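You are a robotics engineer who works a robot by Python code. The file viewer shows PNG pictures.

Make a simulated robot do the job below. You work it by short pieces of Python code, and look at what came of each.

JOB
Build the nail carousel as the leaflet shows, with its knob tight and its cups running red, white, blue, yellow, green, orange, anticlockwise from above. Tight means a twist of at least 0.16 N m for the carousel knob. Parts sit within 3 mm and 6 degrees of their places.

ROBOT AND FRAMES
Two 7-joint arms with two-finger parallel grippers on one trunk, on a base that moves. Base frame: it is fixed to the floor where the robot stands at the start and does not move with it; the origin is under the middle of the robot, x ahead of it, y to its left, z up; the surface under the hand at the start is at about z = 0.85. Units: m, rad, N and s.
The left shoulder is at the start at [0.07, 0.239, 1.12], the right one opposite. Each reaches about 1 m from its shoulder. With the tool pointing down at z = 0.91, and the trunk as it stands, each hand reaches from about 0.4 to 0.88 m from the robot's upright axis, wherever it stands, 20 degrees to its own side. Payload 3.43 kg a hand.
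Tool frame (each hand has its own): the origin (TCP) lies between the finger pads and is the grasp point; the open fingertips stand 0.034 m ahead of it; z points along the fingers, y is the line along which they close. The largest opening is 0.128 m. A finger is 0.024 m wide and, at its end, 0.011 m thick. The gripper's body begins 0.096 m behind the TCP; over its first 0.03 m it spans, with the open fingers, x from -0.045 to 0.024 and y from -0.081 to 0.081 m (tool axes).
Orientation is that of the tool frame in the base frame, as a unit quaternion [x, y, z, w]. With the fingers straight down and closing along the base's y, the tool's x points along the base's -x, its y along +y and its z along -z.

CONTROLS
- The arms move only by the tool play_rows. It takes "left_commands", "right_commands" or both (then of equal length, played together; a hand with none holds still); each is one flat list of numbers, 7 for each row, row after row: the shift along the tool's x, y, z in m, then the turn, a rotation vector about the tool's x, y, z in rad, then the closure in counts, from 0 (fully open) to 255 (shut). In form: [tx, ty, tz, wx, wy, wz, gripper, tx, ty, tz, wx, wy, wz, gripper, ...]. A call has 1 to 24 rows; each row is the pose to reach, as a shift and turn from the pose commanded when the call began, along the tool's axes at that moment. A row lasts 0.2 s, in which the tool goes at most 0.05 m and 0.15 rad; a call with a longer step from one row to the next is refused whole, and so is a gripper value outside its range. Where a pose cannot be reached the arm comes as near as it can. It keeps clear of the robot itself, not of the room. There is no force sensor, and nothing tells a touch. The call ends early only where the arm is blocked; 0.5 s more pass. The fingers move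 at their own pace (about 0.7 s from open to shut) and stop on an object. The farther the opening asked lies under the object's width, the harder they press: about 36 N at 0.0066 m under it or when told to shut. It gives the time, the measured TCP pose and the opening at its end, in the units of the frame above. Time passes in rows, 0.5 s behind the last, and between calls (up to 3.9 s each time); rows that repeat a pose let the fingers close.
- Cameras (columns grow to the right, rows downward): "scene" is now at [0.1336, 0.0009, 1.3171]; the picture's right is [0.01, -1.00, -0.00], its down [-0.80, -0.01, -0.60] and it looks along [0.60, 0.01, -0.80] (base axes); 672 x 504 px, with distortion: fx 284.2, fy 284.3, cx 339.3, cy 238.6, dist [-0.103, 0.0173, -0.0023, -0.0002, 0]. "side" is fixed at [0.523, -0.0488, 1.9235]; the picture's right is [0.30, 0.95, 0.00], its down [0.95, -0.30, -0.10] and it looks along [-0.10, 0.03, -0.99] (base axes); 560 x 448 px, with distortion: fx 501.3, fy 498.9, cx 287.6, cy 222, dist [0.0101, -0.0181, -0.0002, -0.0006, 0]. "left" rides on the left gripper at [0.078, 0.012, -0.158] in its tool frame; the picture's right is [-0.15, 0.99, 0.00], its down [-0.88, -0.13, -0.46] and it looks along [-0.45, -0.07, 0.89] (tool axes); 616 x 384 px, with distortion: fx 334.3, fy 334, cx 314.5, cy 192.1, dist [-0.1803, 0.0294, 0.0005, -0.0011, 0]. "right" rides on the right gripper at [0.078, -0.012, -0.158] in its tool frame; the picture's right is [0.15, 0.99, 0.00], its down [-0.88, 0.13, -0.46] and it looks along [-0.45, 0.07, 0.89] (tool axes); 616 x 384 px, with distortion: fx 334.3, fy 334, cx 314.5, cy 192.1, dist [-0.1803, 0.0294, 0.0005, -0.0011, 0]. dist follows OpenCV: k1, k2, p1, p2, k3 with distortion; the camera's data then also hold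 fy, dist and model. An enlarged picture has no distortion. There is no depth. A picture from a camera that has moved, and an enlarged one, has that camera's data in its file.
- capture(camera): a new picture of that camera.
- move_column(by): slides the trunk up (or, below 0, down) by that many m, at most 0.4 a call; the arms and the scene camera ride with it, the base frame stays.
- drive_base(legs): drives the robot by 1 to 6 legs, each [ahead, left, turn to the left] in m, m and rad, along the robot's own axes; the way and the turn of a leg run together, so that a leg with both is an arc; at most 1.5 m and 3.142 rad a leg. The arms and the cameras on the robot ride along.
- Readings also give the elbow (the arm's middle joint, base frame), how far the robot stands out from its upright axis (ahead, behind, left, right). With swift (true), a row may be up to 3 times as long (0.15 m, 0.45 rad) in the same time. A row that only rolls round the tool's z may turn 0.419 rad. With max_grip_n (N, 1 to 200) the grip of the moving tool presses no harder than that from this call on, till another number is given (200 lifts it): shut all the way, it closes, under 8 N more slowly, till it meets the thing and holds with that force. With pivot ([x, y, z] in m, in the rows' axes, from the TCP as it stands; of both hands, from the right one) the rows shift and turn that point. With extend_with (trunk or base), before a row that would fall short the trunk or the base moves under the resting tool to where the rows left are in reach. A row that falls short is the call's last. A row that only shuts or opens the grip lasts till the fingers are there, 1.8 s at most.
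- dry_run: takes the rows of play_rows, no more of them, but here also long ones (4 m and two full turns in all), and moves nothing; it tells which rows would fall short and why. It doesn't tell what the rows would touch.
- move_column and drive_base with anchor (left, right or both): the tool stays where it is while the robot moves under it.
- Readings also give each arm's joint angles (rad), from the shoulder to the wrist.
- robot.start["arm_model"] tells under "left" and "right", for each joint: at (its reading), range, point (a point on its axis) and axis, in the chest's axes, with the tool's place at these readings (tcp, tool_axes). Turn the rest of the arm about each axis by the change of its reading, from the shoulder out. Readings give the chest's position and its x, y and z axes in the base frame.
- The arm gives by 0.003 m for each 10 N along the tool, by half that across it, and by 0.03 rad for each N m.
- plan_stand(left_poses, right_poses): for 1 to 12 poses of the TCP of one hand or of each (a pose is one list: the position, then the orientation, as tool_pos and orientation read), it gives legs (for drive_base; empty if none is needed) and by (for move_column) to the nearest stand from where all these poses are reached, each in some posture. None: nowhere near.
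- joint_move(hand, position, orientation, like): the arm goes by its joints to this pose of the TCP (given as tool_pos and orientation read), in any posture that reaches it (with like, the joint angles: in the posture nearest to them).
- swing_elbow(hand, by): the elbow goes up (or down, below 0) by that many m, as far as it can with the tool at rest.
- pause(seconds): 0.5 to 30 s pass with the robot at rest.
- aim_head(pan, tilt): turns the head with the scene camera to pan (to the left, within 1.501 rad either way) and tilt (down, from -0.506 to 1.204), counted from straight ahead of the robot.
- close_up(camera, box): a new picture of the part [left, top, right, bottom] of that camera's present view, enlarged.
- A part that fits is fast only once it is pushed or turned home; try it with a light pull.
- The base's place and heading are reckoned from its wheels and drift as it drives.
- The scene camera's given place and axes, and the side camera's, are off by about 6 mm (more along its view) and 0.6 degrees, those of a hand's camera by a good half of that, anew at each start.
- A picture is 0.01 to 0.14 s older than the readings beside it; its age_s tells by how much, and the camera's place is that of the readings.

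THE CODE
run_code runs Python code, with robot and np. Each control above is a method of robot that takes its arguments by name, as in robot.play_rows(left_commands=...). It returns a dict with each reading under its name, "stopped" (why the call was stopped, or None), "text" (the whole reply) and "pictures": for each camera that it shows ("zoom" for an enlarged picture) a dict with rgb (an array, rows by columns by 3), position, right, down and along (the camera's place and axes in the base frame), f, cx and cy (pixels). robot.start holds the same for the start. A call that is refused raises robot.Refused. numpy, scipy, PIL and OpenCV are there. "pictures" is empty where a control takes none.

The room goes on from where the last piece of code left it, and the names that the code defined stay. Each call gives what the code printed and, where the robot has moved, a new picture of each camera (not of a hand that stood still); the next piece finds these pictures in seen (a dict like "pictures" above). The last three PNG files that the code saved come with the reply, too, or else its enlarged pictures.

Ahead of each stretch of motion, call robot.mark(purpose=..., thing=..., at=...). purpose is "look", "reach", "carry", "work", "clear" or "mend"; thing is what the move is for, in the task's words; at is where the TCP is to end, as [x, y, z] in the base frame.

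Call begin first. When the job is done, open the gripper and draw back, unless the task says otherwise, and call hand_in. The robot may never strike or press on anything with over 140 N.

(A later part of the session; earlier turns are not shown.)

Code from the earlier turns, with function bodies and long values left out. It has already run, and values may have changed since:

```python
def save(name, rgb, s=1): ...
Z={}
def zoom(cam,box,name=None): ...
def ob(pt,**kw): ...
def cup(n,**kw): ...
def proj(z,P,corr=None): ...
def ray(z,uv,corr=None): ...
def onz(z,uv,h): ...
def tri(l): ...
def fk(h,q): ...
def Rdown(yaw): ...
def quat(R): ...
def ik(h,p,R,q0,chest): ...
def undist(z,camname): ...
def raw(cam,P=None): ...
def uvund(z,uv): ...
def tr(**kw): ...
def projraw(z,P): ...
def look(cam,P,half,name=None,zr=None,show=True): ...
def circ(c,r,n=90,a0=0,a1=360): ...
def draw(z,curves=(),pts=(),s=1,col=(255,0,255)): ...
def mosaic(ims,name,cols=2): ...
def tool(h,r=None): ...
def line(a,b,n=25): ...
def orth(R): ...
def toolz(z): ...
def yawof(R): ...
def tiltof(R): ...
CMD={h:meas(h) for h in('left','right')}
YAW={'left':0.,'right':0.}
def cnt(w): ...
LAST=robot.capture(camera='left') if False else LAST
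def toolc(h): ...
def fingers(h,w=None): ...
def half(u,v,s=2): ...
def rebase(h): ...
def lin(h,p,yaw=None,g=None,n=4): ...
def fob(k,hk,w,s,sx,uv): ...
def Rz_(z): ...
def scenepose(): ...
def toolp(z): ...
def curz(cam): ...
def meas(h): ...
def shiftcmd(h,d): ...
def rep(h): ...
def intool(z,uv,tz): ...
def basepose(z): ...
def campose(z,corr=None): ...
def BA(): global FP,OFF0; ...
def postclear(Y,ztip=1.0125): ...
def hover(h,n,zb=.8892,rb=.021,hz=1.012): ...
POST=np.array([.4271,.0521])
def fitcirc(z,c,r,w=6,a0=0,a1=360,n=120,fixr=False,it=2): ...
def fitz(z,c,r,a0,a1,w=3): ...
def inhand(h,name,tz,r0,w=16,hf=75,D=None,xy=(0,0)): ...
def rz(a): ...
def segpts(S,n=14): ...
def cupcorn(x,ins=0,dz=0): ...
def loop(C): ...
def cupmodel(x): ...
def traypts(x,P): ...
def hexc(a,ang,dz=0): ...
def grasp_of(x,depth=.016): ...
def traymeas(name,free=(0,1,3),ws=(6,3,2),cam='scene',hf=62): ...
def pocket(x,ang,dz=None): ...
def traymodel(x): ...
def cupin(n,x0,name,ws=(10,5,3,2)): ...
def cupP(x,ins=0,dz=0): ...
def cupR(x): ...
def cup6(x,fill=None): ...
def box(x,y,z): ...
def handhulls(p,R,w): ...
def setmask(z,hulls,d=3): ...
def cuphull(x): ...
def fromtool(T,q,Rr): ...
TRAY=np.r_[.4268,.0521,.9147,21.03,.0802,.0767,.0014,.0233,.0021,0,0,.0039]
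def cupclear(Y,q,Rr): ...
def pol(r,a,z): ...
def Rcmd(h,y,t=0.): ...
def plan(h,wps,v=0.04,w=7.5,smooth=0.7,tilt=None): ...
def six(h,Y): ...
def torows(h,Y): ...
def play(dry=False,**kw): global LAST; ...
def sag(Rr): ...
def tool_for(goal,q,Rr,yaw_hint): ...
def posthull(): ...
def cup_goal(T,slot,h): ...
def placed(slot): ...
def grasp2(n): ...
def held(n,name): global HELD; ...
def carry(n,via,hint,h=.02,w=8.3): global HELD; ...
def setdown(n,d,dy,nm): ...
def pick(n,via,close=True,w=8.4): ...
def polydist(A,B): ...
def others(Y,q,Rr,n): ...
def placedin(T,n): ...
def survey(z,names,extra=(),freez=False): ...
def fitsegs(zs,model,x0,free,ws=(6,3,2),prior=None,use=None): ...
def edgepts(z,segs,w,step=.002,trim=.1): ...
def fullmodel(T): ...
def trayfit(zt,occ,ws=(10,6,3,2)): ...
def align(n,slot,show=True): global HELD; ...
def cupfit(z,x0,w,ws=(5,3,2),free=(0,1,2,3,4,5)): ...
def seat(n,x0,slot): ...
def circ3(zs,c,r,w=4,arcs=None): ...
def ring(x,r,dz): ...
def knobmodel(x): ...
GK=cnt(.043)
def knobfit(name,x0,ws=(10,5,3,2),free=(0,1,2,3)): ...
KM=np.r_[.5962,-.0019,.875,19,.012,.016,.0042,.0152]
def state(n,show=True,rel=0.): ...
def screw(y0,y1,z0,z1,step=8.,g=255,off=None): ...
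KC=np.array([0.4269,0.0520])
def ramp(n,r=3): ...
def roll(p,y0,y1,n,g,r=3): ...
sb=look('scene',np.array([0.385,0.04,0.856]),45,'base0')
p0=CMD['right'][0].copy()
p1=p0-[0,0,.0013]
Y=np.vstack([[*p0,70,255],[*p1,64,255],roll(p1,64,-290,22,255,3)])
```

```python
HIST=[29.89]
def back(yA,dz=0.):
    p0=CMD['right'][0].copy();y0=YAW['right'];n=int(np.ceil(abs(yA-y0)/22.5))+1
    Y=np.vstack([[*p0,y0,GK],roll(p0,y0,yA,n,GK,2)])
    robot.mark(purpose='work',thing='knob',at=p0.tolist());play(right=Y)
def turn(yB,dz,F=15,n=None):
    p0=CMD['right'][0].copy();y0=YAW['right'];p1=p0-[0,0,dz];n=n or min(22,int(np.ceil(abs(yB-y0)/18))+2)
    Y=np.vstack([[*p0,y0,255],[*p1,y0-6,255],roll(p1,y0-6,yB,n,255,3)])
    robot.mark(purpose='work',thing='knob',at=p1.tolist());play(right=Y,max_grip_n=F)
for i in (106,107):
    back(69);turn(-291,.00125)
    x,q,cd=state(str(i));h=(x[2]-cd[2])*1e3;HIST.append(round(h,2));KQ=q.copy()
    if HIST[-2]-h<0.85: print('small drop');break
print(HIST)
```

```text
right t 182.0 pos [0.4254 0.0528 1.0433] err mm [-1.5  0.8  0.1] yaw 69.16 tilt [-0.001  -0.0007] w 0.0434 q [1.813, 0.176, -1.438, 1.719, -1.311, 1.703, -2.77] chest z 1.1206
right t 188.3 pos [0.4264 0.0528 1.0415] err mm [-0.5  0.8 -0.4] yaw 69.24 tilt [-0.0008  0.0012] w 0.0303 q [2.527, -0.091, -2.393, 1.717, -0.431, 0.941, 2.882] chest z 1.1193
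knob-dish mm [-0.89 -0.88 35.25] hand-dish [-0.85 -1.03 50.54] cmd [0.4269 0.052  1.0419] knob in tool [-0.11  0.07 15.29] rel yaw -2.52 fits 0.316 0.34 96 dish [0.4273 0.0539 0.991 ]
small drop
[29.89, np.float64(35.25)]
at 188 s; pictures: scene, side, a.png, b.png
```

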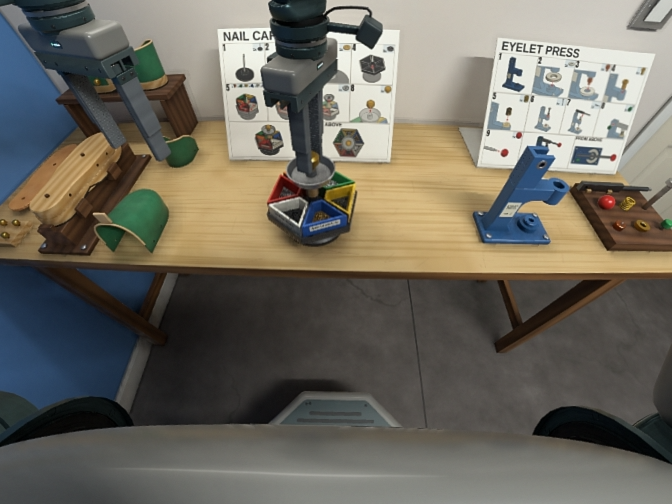

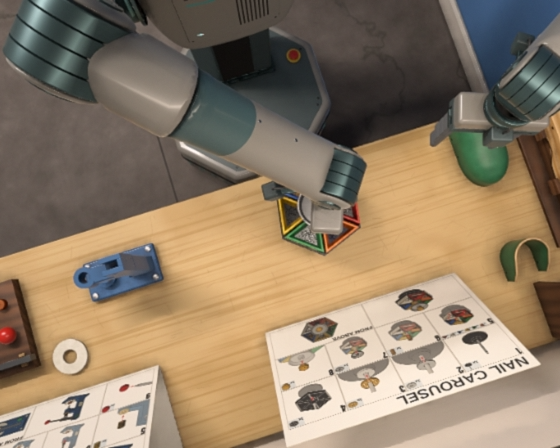

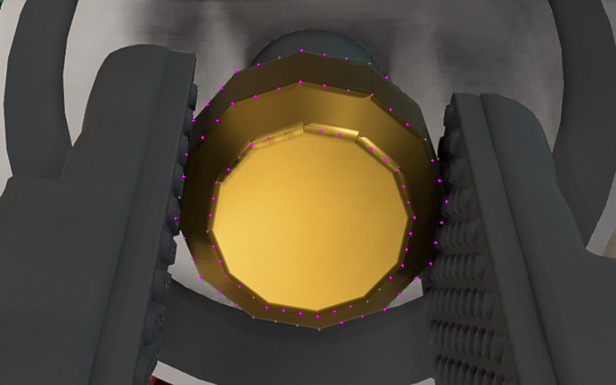

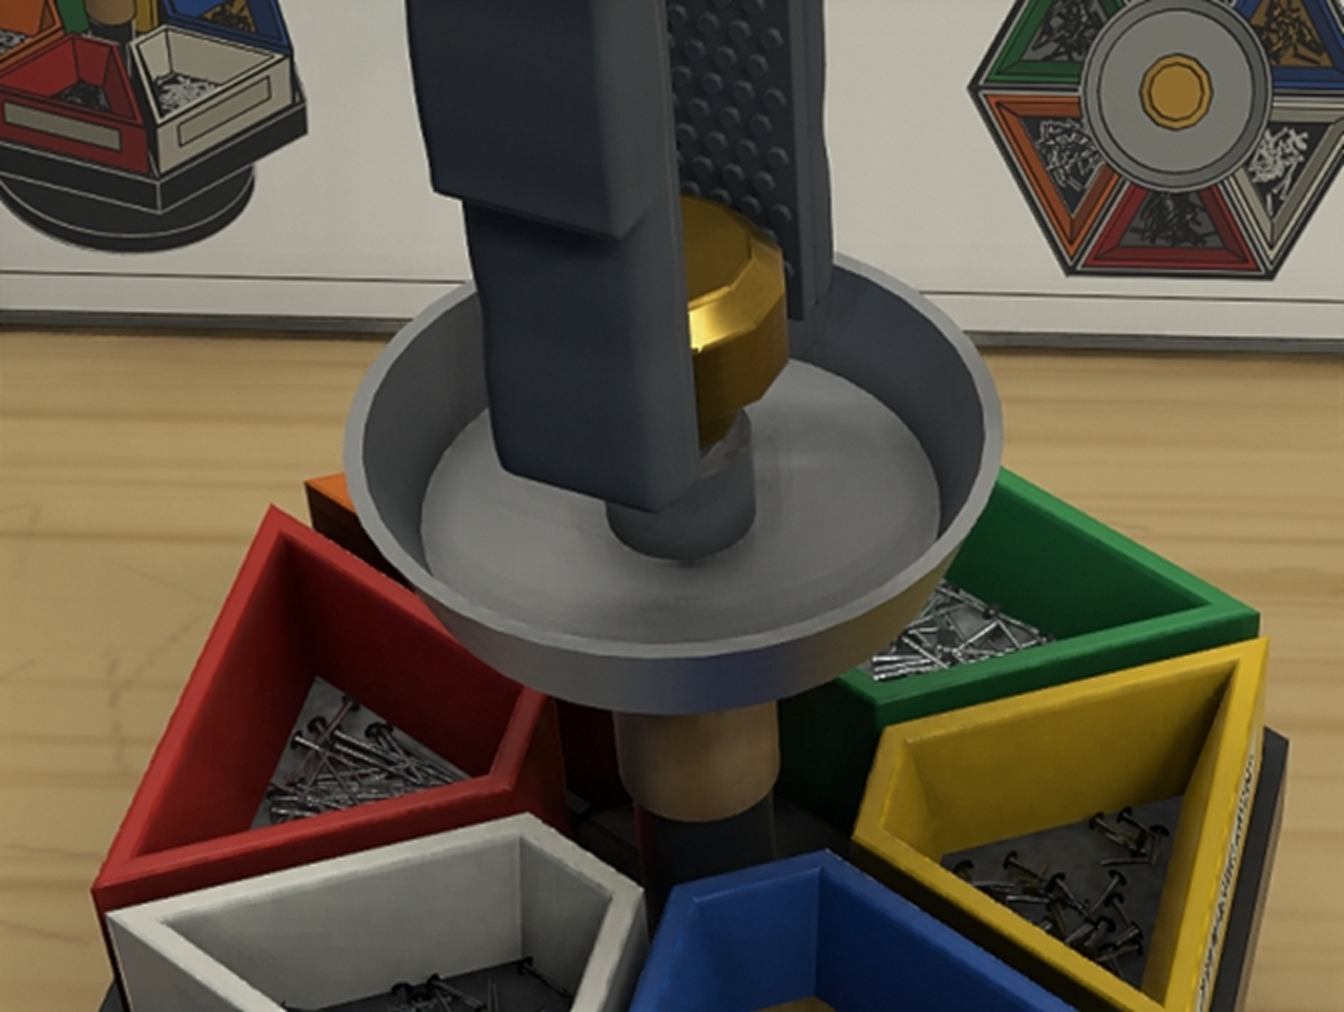

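```python
def dishfit(zd):
    o=campose(zd)[0];best=None
    for r0 in (.043,.0436,.0442,.0425):
        for w in (10,6):
            try:
                cd,rd,e=fitcirc(zd,np.r_[POST,.9982],r0,w)
                cd,rd,e=fitcirc(zd,cd,rd,4)
            except Exception as ex: continue
            if abs(rd-.04306)<.0006 and (best is None or e<best[2]): best=(cd,rd,e)
    cd,rd,e=best
    return o+(cd-o)*.04306/rd,rd,e
def state(n,show=True,rel=-2.):
    T=meas('right');x0=KM.copy();x0[:3]=T[0]+T[1]@KQ;x0[3]=(yawof(T[1])+rel)%30
    zd=look('right',np.r_[POST,1.0],135,'rd'+n);cd,rd,e=dishfit(zd);o=campose(zd)[0]
    z=look('right',x0[:3]-[0,0,.008],62,'rk'+n);setmask(z,handhulls(*T,LAST['right_grip_width']),2)
    use=list(range(24))+[24+i for i in range(12) if (o-x0[:3])[:2]@np.array([np.cos(np.radians(x0[3]+30+30*i)),np.sin(np.radians(x0[3]+30+30*i))])>.04]
    x,e2,k=fitsegs([z],knobmodel,x0,[0,1,3],ws=(8,4),use=use);x,e2,k=fitsegs([z],knobmodel,x,[0,1,2,3],ws=(4,3,2),use=use);q=T[1].T@(x[:3]-T[0])
    print('knob-dish mm',((x[:3]-cd)*1e3).round(2),'hand-dish',((T[0]-cd)*1e3).round(2),'cmd',CMD['right'][0],'knob in tool',(q*1e3).round(2),'rel yaw',round((x[3]-yawof(T[1])+15)%30-15,2),'fits',round(e,3),e2,k,'dish',cd)
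    s=look('scene',np.r_[POST,.985],50,'sk'+n)
    if show: save('a.png',draw(z,segpts([knobmodel(x)[i] for i in use],4),s=1));save('b.png',draw(s,s=2))
    return x,q,cd
x,q,cd=state('106',show=False);HIST[-1]=round((x[2]-cd[2])*1e3,2);print(HIST)
# earlier pictures of the bare stud / knob profile for the seat height
print(KM, [k for k in Z.keys()][-40:])
```

```text
knob-dish mm [ 0.37  0.25 28.41] hand-dish [ 0.38  0.04 43.92] cmd [0.4269 0.052  1.0419] knob in tool [-0.18  0.06 15.51] rel yaw -2.59 fits 0.061 0.33 96 dish [0.4261 0.0528 0.9976]
[29.89, np.float64(28.41)]
[ 0.5962 -0.0019  0.875  19.      0.012   0.016   0.0042  0.0152] ['s91', 'r92', 's92', 't92', 'r93', 's93', 'r94', 'r95', 'r96', 's96', 'r97', 'rd98', 'rk98', 'sk98', 'rd99', 'rk99', 'sk99', 'rd100', 'rk100', 'sk100', 'leaf', 'rd101', 'rk101', 'sk101', 'rd102', 'rk102', 'sk102', 'rd103', 'rk103', 'sk103', 'rd104', 'rk104', 'sk104', 'base0', 'rd105', 'rk105', 'sk105', 'rd106', 'rk106', 'sk106']
at 188 s; pictures: 790_zoom.png, 792_zoom.png, 794_zoom.png
```

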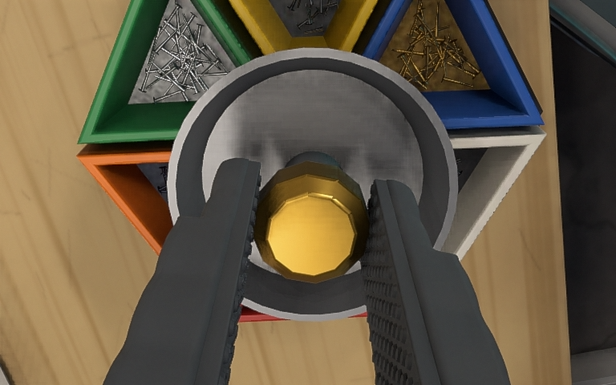

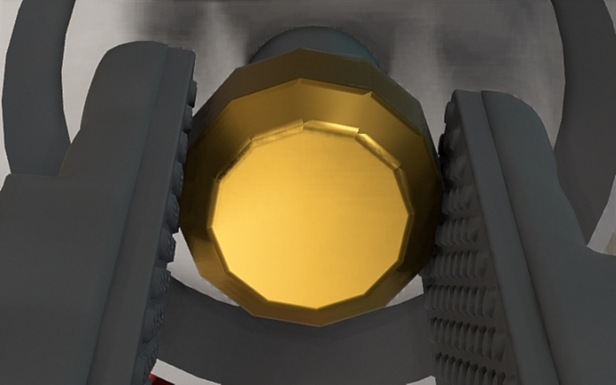

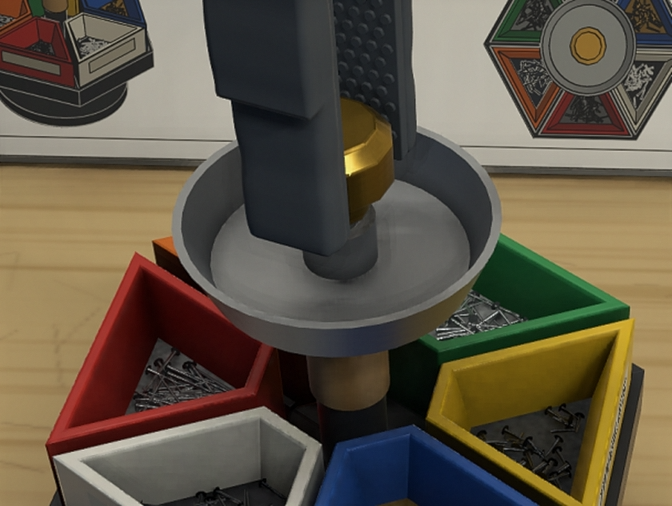

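```python
KQ=np.array([-.0002,0,.0156])
for i in (107,108):
    back(69);turn(-291,.00125)
    x,q,cd=state(str(i));h=(x[2]-cd[2])*1e3;HIST.append(round(h,2))
    if HIST[-2]-h<0.8: print('small drop');break
print(HIST)
```

```text
right t 192.8 pos [0.4271 0.0518 1.0419] err mm [ 0.2 -0.2 -0. ] yaw 69.02 tilt [ 0.0022 -0.0004] w 0.0433 q [1.812, 0.178, -1.436, 1.719, -1.312, 1.705, -2.772] chest z 1.1191
right t 199.0 pos [0.4259 0.0519 1.0402] err mm [-1.  -0.1 -0.5] yaw 69.0 tilt [ 0.0034 -0.002 ] w 0.0303 q [2.515, -0.079, -2.372, 1.721, -0.468, 0.946, 2.918] chest z 1.1189
knob-dish mm [ 0.34  0.33 27.03] hand-dish [ 0.05 -0.33 42.89] cmd [0.4269 0.052  1.0407] knob in tool [-0.73  0.02 15.86] rel yaw -2.42 fits 0.061 0.38 95 dish [0.4258 0.0522 0.9973]
right t 203.5 pos [0.4268 0.0531 1.0416] err mm [-0.1  1.1  0.9] yaw 68.88 tilt [-0.0039 -0.0057] w 0.0433 q [1.805, 0.169, -1.424, 1.707, -1.316, 1.721, -2.768] chest z 1.1182
right t 210.3 pos [0.4258 0.0507 1.0398] err mm [-1.1 -1.3  0.3] yaw 69.44 tilt [-0.0033 -0.0009] w 0.0313 q [2.501, -0.066, -2.361, 1.719, -0.483, 0.955, 2.922] chest z 1.1199
knob-dish mm [ 0.26  1.6  24.26] hand-dish [ 0.06 -0.71 41.63] cmd [0.4269 0.052  1.0394] knob in tool [-2.27  0.57 17.38] rel yaw 0.12 fits 0.059 0.6 99 dish [0.4257 0.0514 0.9982]
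[29.89, np.float64(28.41), np.float64(27.03), np.float64(24.26)]
at 210 s; pictures: scene, side, a.png, b.png
```

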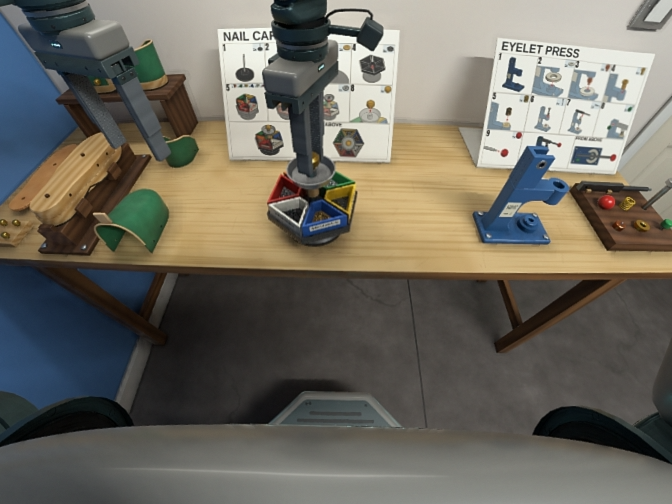

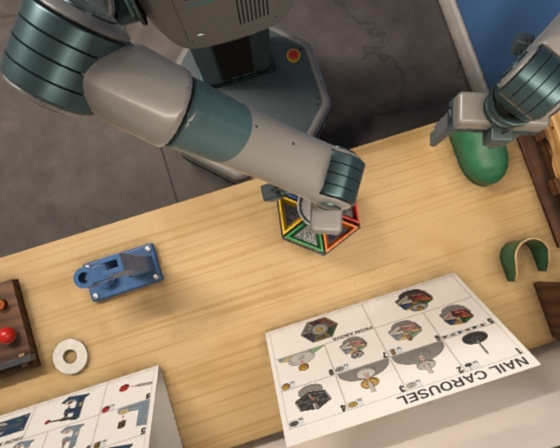

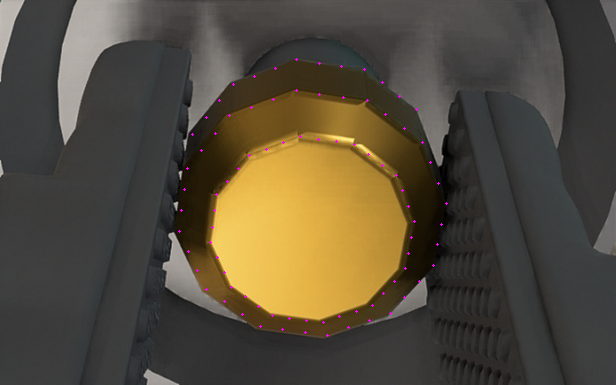

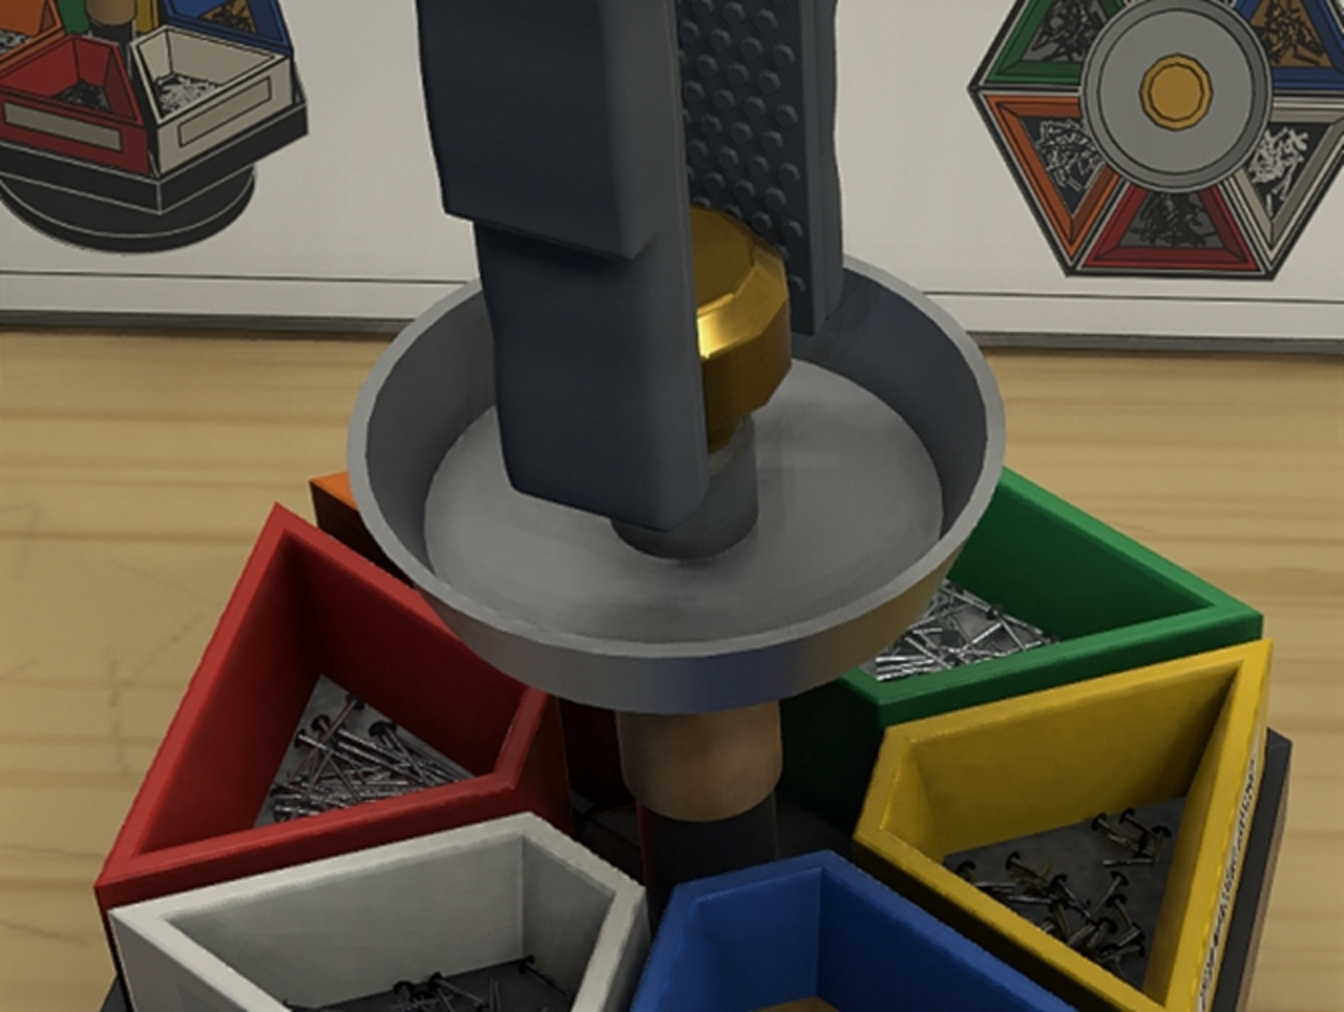

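```python
def kfit(n,T=None,w=None,hs=np.arange(23,33,1.),rels=(-8,-3,2,8,14)):
    zd=Z['rd'+n];z=Z['rk'+n];cd,rd,e=dishfit(zd);o=campose(zd)[0];T=T or toolp(zd);best=None
    for h in hs:
        x0=KM.copy();x0[:3]=cd+[.00035,.00028,h*1e-3]
        for rel in rels:
            x0[3]=(yawof(T[1])+rel)%30
            use=list(range(24))+[24+i for i in range(12) if (o-x0[:3])[:2]@np.array([np.cos(np.radians(x0[3]+30+30*i)),np.sin(np.radians(x0[3]+30+30*i))])>.04]
            try: x,e2,k=fitsegs([z],knobmodel,x0.copy(),[2,3],ws=(5,3,2),use=use)
            except Exception: continue
            if k>70 and (best is None or e2<best[1]): best=(x,e2,k,use)
    x,e2,k,use=best
    x2,e3,k3=fitsegs([z],knobmodel,x.copy(),[0,1,2,3],ws=(3,2),use=use)
    print(n,'h(fixed xy)',round((x[2]-cd[2])*1e3,2),'e',e2,k,'| free',((x2[:3]-cd)*1e3).round(2),e3,'in tool',(T[1].T@(x[:3]-T[0])*1e3).round(2),'rel',round((x[3]-yawof(T[1])+15)%30-15,2),'hand-dish',((T[0]-cd)*1e3).round(2))
    return x,cd,use
for n in ('101','102','103','104','105','106','107','108'): x,cd,use=kfit(n)
save('a.png',draw(Z['rk108'],segpts([knobmodel(x)[i] for i in use],4),s=2))
save('b.png',np.hstack([Z[k]['rgb'][60:300,240:420] for k in ('sk101','sk105','sk106','sk107','sk108')]).repeat(2,0).repeat(2,1))
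s=look('scene',TRAY[:3]+[0,0,.02],62,'t108');print(trayfit(s,[]) if False else '')
import inspect
```

```text
101 h(fixed xy) 31.96 e 0.3 98 | free [ 0.35  0.29 31.93] 0.32 in tool [-0.59  0.04 17.79] rel -0.81 hand-dish [ 0.21 -0.22 49.76]
102 h(fixed xy) 31.81 e 0.34 100 | free [ 0.42  0.33 31.78] 0.26 in tool [-0.56 -0.02 17.57] rel -2.12 hand-dish [-0.06  0.74 49.38]
103 h(fixed xy) 30.72 e 0.35 97 | free [ 0.32  0.28 30.69] 0.37 in tool [-0.73  0.01 17.89] rel -1.26 hand-dish [ 0.5  -0.46 48.6 ]
104 h(fixed xy) 30.81 e 0.36 112 | free [ 0.27  0.17 31.14] 0.43 in tool [-0.53 -0.13 16.65] rel -1.87 hand-dish [ 0.06 -0.22 47.46]
105 h(fixed xy) 29.8 e 0.34 95 | free [ 0.33  0.21 29.91] 0.44 in tool [-0.53  0.01 16.21] rel -2.19 hand-dish [ 0.09 -0.25 46.01]
106 h(fixed xy) 28.34 e 0.33 98 | free [ 0.38  0.26 28.38] 0.32 in tool [-0.2   0.1  15.58] rel -3.09 hand-dish [ 0.38  0.04 43.92]
107 h(fixed xy) 27.23 e 0.26 96 | free [ 0.36  0.29 27.13] 0.4 in tool [-0.68 -0.01 15.66] rel -2.37 hand-dish [ 0.05 -0.33 42.89]
108 h(fixed xy) 27.43 e 0.39 100 | free [ 0.36  0.46 27.09] 0.31 in tool [-1.06  0.03 14.2 ] rel -0.52 hand-dish [ 0.06 -0.71 41.63]

at 210 s; pictures: a.png, b.png
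```

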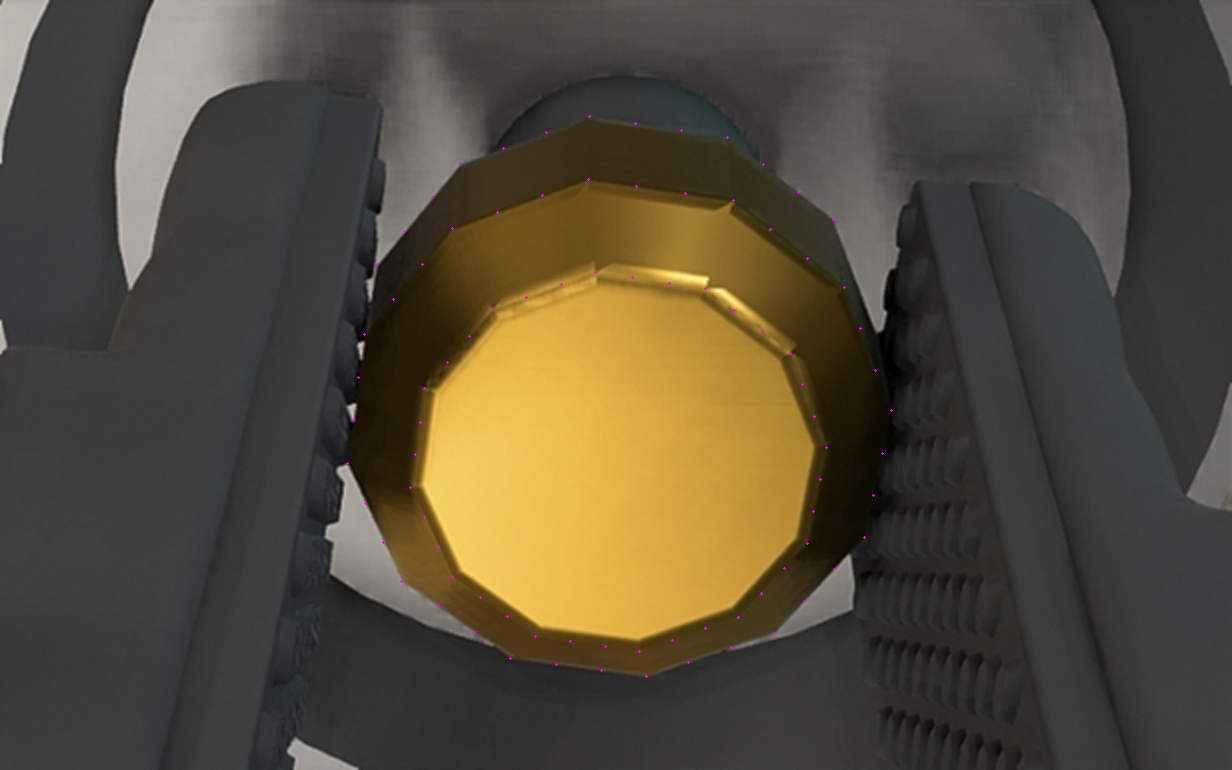

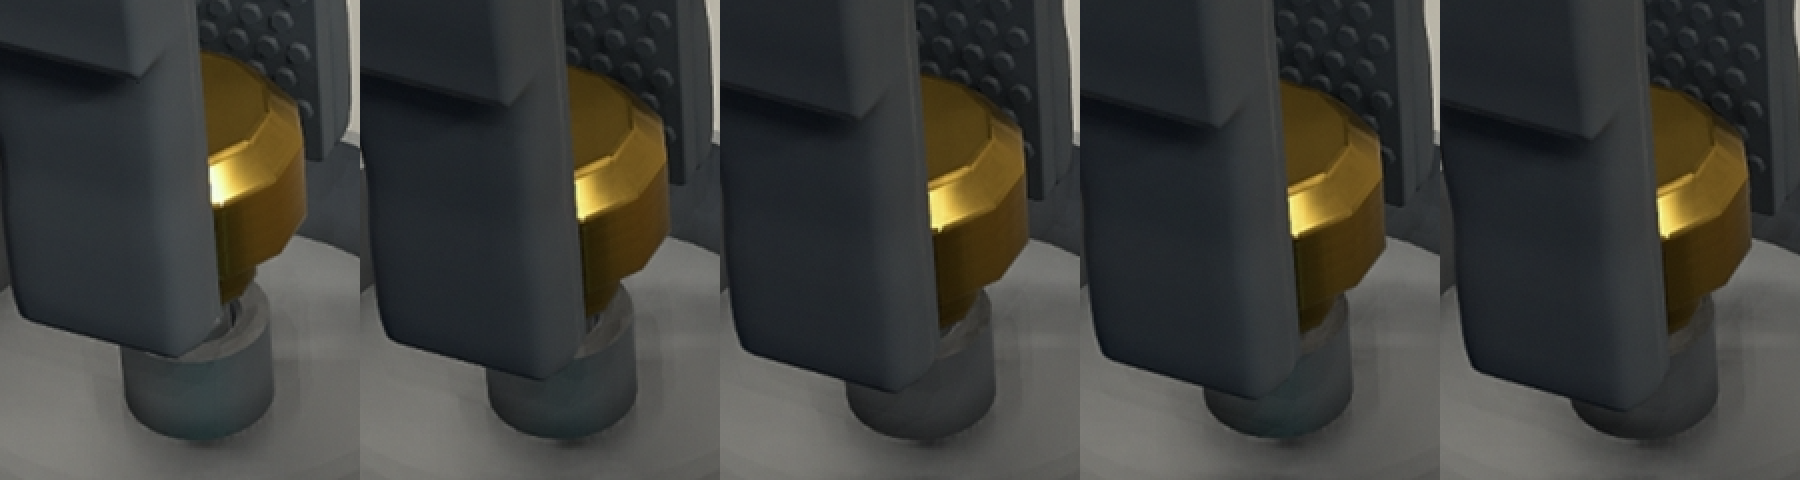

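```python
import cv2
from scipy.optimize import least_squares
sb=look('scene',np.array([0.385,0.04,0.856]),45,'base1')
def enh(a):
    g=a.astype(float).mean(2);g=g-cv2.GaussianBlur(g,(0,0),8);return np.clip(128+cv2.GaussianBlur(g,(0,0),1.0)*25,0,255).astype(np.uint8)
A=Z['base0']['rgb'][210:340,180:520];B=Z['base1']['rgb'][210:340,180:520]
im=np.vstack([np.clip(A*2.,0,255).astype(np.uint8),np.clip(B*2.,0,255).astype(np.uint8),np.dstack([enh(A)]*3),np.dstack([enh(B)]*3)])
save('a.png',cv2.resize(im,None,fx=2.5,fy=2.5,interpolation=cv2.INTER_CUBIC))
# tray yaw seen from the hand camera, with the hand at its commanded yaw
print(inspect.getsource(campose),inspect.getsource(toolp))
for n in ('104','105','106','107','108'):
    z=Z['rd'+n];T=toolp(z);setmask(z,handhulls(*T,.031)+[circ(np.r_[POST,.998],.046)],4)
    t,e,k=fitsegs([dict(z,use=list(range(30,200)))],fullmodel,TRAY,[0,1,2,3],ws=(8,4,2),prior=[.01,.01,.001,5])
    print(n,'tray',t[:4].round(4),e,k,'hand yaw read',round(yawof(T[1]),2),'hand - tray',round(yawof(T[1])-t[3],2))
for n in ('101','104','105','106','107','108'):
    z=Z['sk'+n];setmask(z,[circ(np.r_[POST,.998],.046),circ(np.r_[POST,.985],.042)],4)
    t,e,k=fitsegs([dict(z,use=list(range(30,200)))],fullmodel,TRAY,[0,1,2,3],ws=(8,4,2),prior=[.01,.01,.001,5]);print('scene',n,t[:4].round(4),e,k)
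```

```text
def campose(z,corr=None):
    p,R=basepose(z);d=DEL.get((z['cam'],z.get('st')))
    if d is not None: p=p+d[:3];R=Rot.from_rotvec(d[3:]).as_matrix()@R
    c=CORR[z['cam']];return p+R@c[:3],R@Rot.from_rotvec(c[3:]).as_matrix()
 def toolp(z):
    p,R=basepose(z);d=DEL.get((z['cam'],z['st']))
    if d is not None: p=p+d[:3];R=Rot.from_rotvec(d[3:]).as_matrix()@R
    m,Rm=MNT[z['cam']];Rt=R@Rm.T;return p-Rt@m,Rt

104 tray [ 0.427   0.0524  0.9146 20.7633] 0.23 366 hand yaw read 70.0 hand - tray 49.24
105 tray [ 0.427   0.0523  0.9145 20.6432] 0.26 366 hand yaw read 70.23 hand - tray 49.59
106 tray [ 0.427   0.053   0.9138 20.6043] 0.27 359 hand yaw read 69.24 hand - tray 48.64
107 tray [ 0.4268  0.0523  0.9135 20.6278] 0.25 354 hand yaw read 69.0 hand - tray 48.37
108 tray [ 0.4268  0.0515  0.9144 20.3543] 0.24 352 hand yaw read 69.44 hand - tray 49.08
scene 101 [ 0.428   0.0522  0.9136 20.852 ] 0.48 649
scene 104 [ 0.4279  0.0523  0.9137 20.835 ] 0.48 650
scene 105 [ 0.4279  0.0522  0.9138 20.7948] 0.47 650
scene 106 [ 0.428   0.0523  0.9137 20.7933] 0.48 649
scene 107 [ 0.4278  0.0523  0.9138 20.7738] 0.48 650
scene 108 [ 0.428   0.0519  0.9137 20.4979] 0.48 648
at 210 s; pictures: a.png
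```

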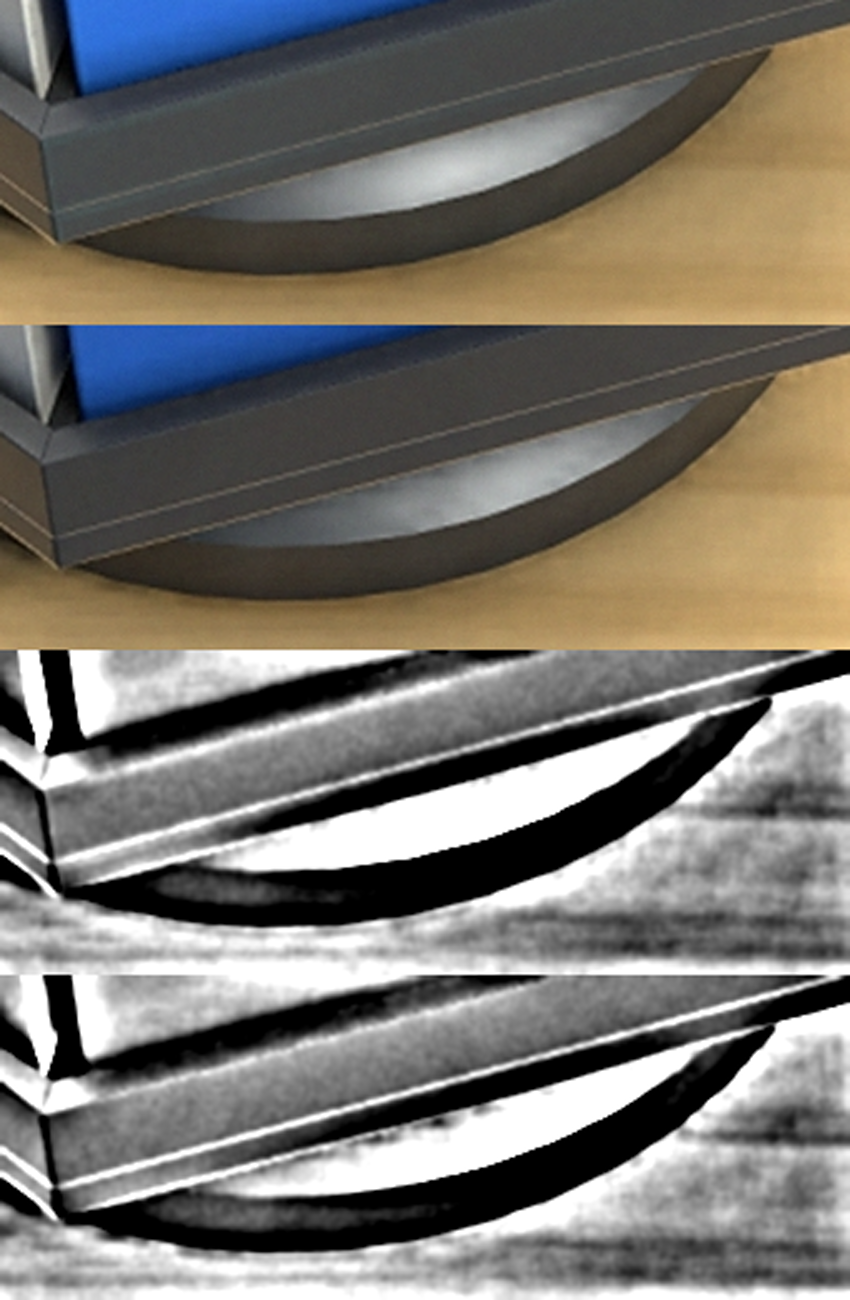

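```python
print(LAST['text'])
p0=CMD['right'][0].copy()
play(right=np.array([[*p0,-296,255],[*p0,-301,255]]),dry=True)
# marks on the knob's top that would show its angle?
ims=[]
for n in ('105','106','107','108'):
    a=Z['rk'+n]['rgb'][110:340,195:430].astype(float);g=a[...,:2].mean(2);g=g-cv2.GaussianBlur(g,(0,0),7)
    ims.append(np.clip(128+cv2.GaussianBlur(g,(0,0),.9)*45,0,255).astype(np.uint8))
save('a.png',np.dstack([cv2.resize(np.vstack([np.hstack(ims[:2]),np.hstack(ims[2:])]),None,fx=2.4,fy=2.4,interpolation=cv2.INTER_CUBIC)]*3))
```

```text
clock: 210.3
left_tool_pos: [0.3997, 0.3198, 1.0905]
left_orientation: [0.175, 0.985, -0.002, 0.001]
left_grip_width: 0.0902
left_joint angles: [2.079, 1.004, -1.63, 2.007, -1.168, 1.784, -2.454]
left_elbow: [0.2028, 0.5817, 1.2449]
right_tool_pos: [0.4253, 0.0515, 1.0399]
right_orientation: [-0.57, 0.822, 0.001, -0.001]
right_grip_width: 0.0313
right_joint angles: [2.501, -0.066, -2.361, 1.719, -0.483, 0.955, 2.922]
right_elbow: [0.2496, -0.1879, 1.4493]
right joints allow a turn about the tool's z of: [0.349, -6.283]
trunk travel left (down, up): [-0.6, 0.34]
robot x, y, heading: [-0.093, 0.0002, 0.003]
stands out: [0.589, 0.299, 0.659, 0.304]
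chest position: [-0.0888, 0.0015, 1.1199]
chest axes: [[1.0, 0.0015, -0.0035], [-0.0015, 1.0, -0.0017], [0.0035, 0.0017, 1.0]]
head pan, tilt: [0.014, 0.922]
dry 2 every row is in reach
at 210 s; pictures: scene, side, a.png
```

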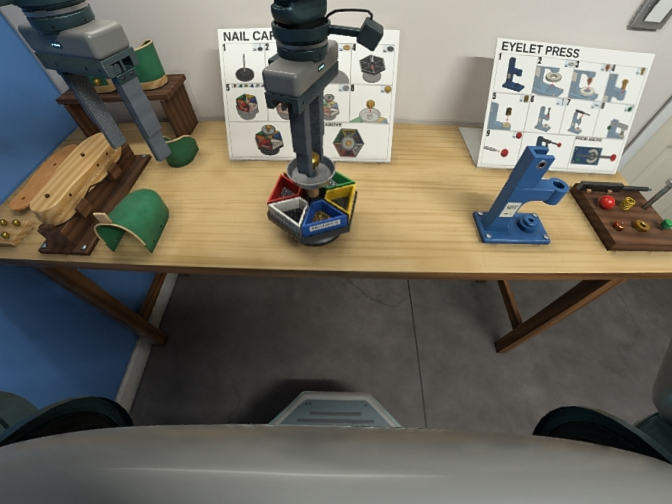

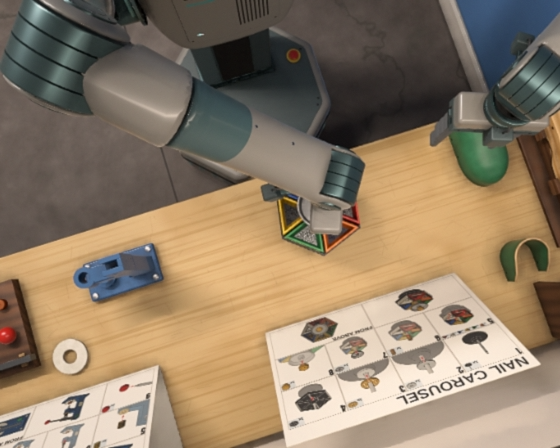

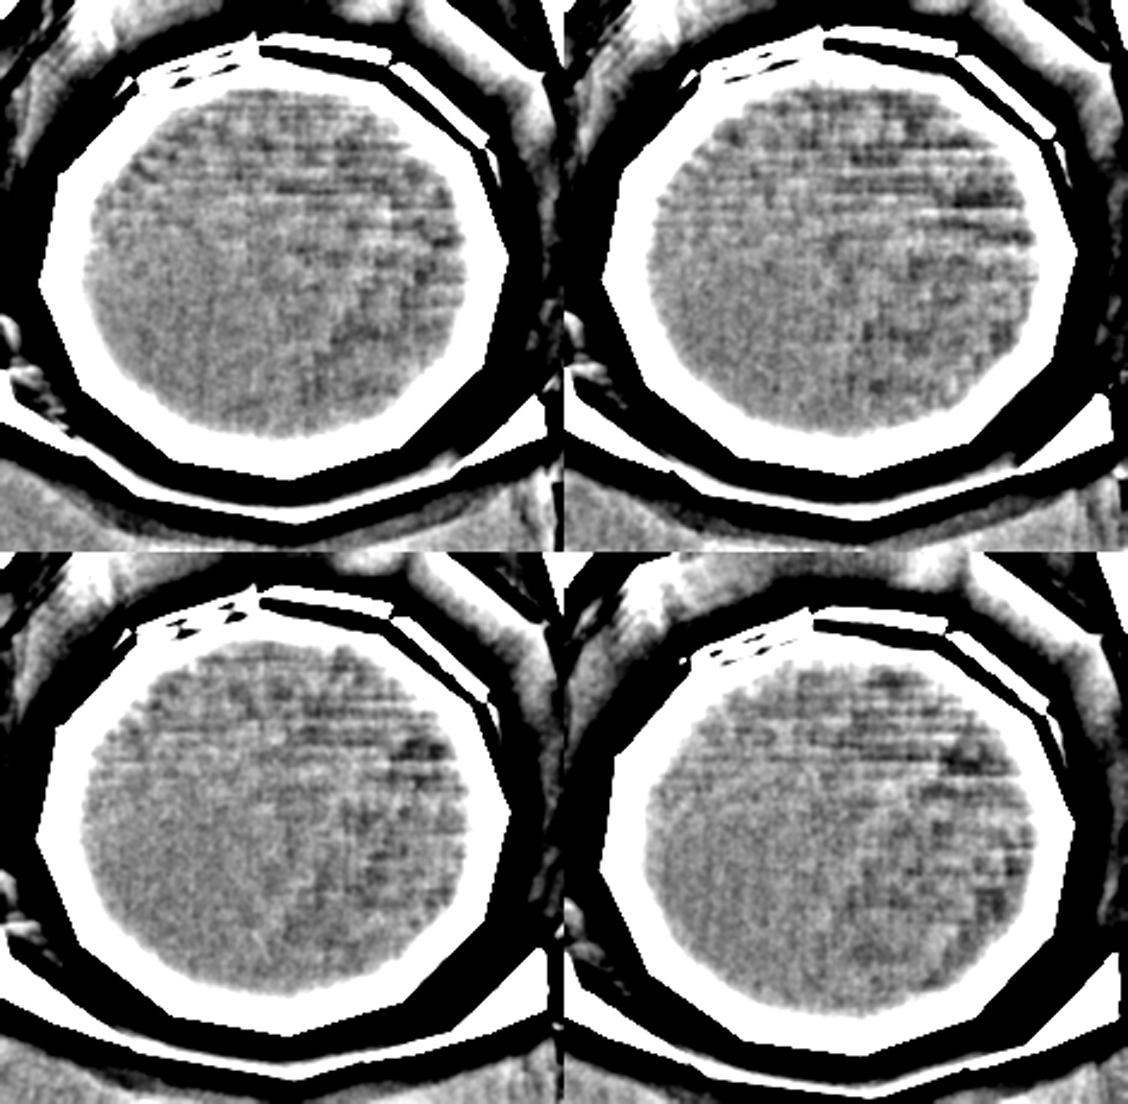

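```python
p0=CMD['right'][0].copy()
robot.mark(purpose='work',thing='knob',at=p0.tolist())
play(right=np.array([[*p0,y,255] for y in (-293,-296,-299,-300)]))
def full(n,rels=(-8,-3,2,8,14)):
    T=meas('right');zd=look('right',np.r_[POST,1.0],135,'rd'+n);z=look('right',np.r_[POST,1.017],62,'rk'+n);setmask(z,handhulls(*T,LAST['right_grip_width']),2)
    s=look('scene',np.r_[POST,.985],50,'sk'+n)
    x,cd,use=kfit(n,hs=np.arange(25,29.1,.5),rels=rels)
    setmask(zd,handhulls(*T,LAST['right_grip_width'])+[circ(np.r_[POST,.998],.046)],4)
    t,e,k=fitsegs([dict(zd,use=list(range(30,200)))],fullmodel,TRAY,[0,1,2,3],ws=(8,4,2),prior=[.01,.01,.001,5])
    setmask(s,[circ(np.r_[POST,.998],.046),circ(np.r_[POST,.985],.042)],4)
    t2,e2,k2=fitsegs([dict(s,use=list(range(30,200)))],fullmodel,TRAY,[0,1,2,3],ws=(8,4,2),prior=[.01,.01,.001,5])
    hy=yawof(T[1])-t[3]+t2[3]
    print('tray scene',t2[:4].round(4),e,e2,'hand yaw',round(hy,2),'wind-up',round((hy-YAW['right']+180)%360-180,2),'knob yaw mod 30',round((x[3]-t[3]+t2[3])%30,2),'w',LAST['right_grip_width'])
    save('a.png',draw(z,segpts([knobmodel(x)[i] for i in use],4),s=2));save('b.png',draw(s,s=2))
    return x,cd
x,cd=full('109')
sb=look('scene',np.array([0.385,0.04,0.856]),45,'base2')
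save('c.png',cv2.resize(np.vstack([np.clip(Z[k]['rgb'][210:340,180:520]*2.,0,255).astype(np.uint8) for k in ('base0','base1','base2')]),None,fx=3,fy=3,interpolation=cv2.INTER_CUBIC))
```

```text
right t 211.4 pos [0.4267 0.0529 1.0406] err mm [-0.2  0.9  1.2] yaw 60.71 tilt [ 0.     -0.0019] w 0.0318 q [2.532, -0.105, -2.407, 1.716, -0.414, 0.934, 3.018] chest z 1.1197
109 h(fixed xy) 27.2 e 0.35 100 | free [ 0.36  0.38 27.02] 0.43 in tool [ 0.4  -0.01 14.72] rel 9.2 hand-dish [ 0.54  0.66 41.92]
tray scene [ 0.4279  0.052   0.9138 20.5094] 0.26 0.49 hand yaw 60.84 wind-up 0.84 knob yaw mod 30 10.04 w 0.0318
at 211 s; pictures: scene, right, side, a.png, b.png, c.png
```

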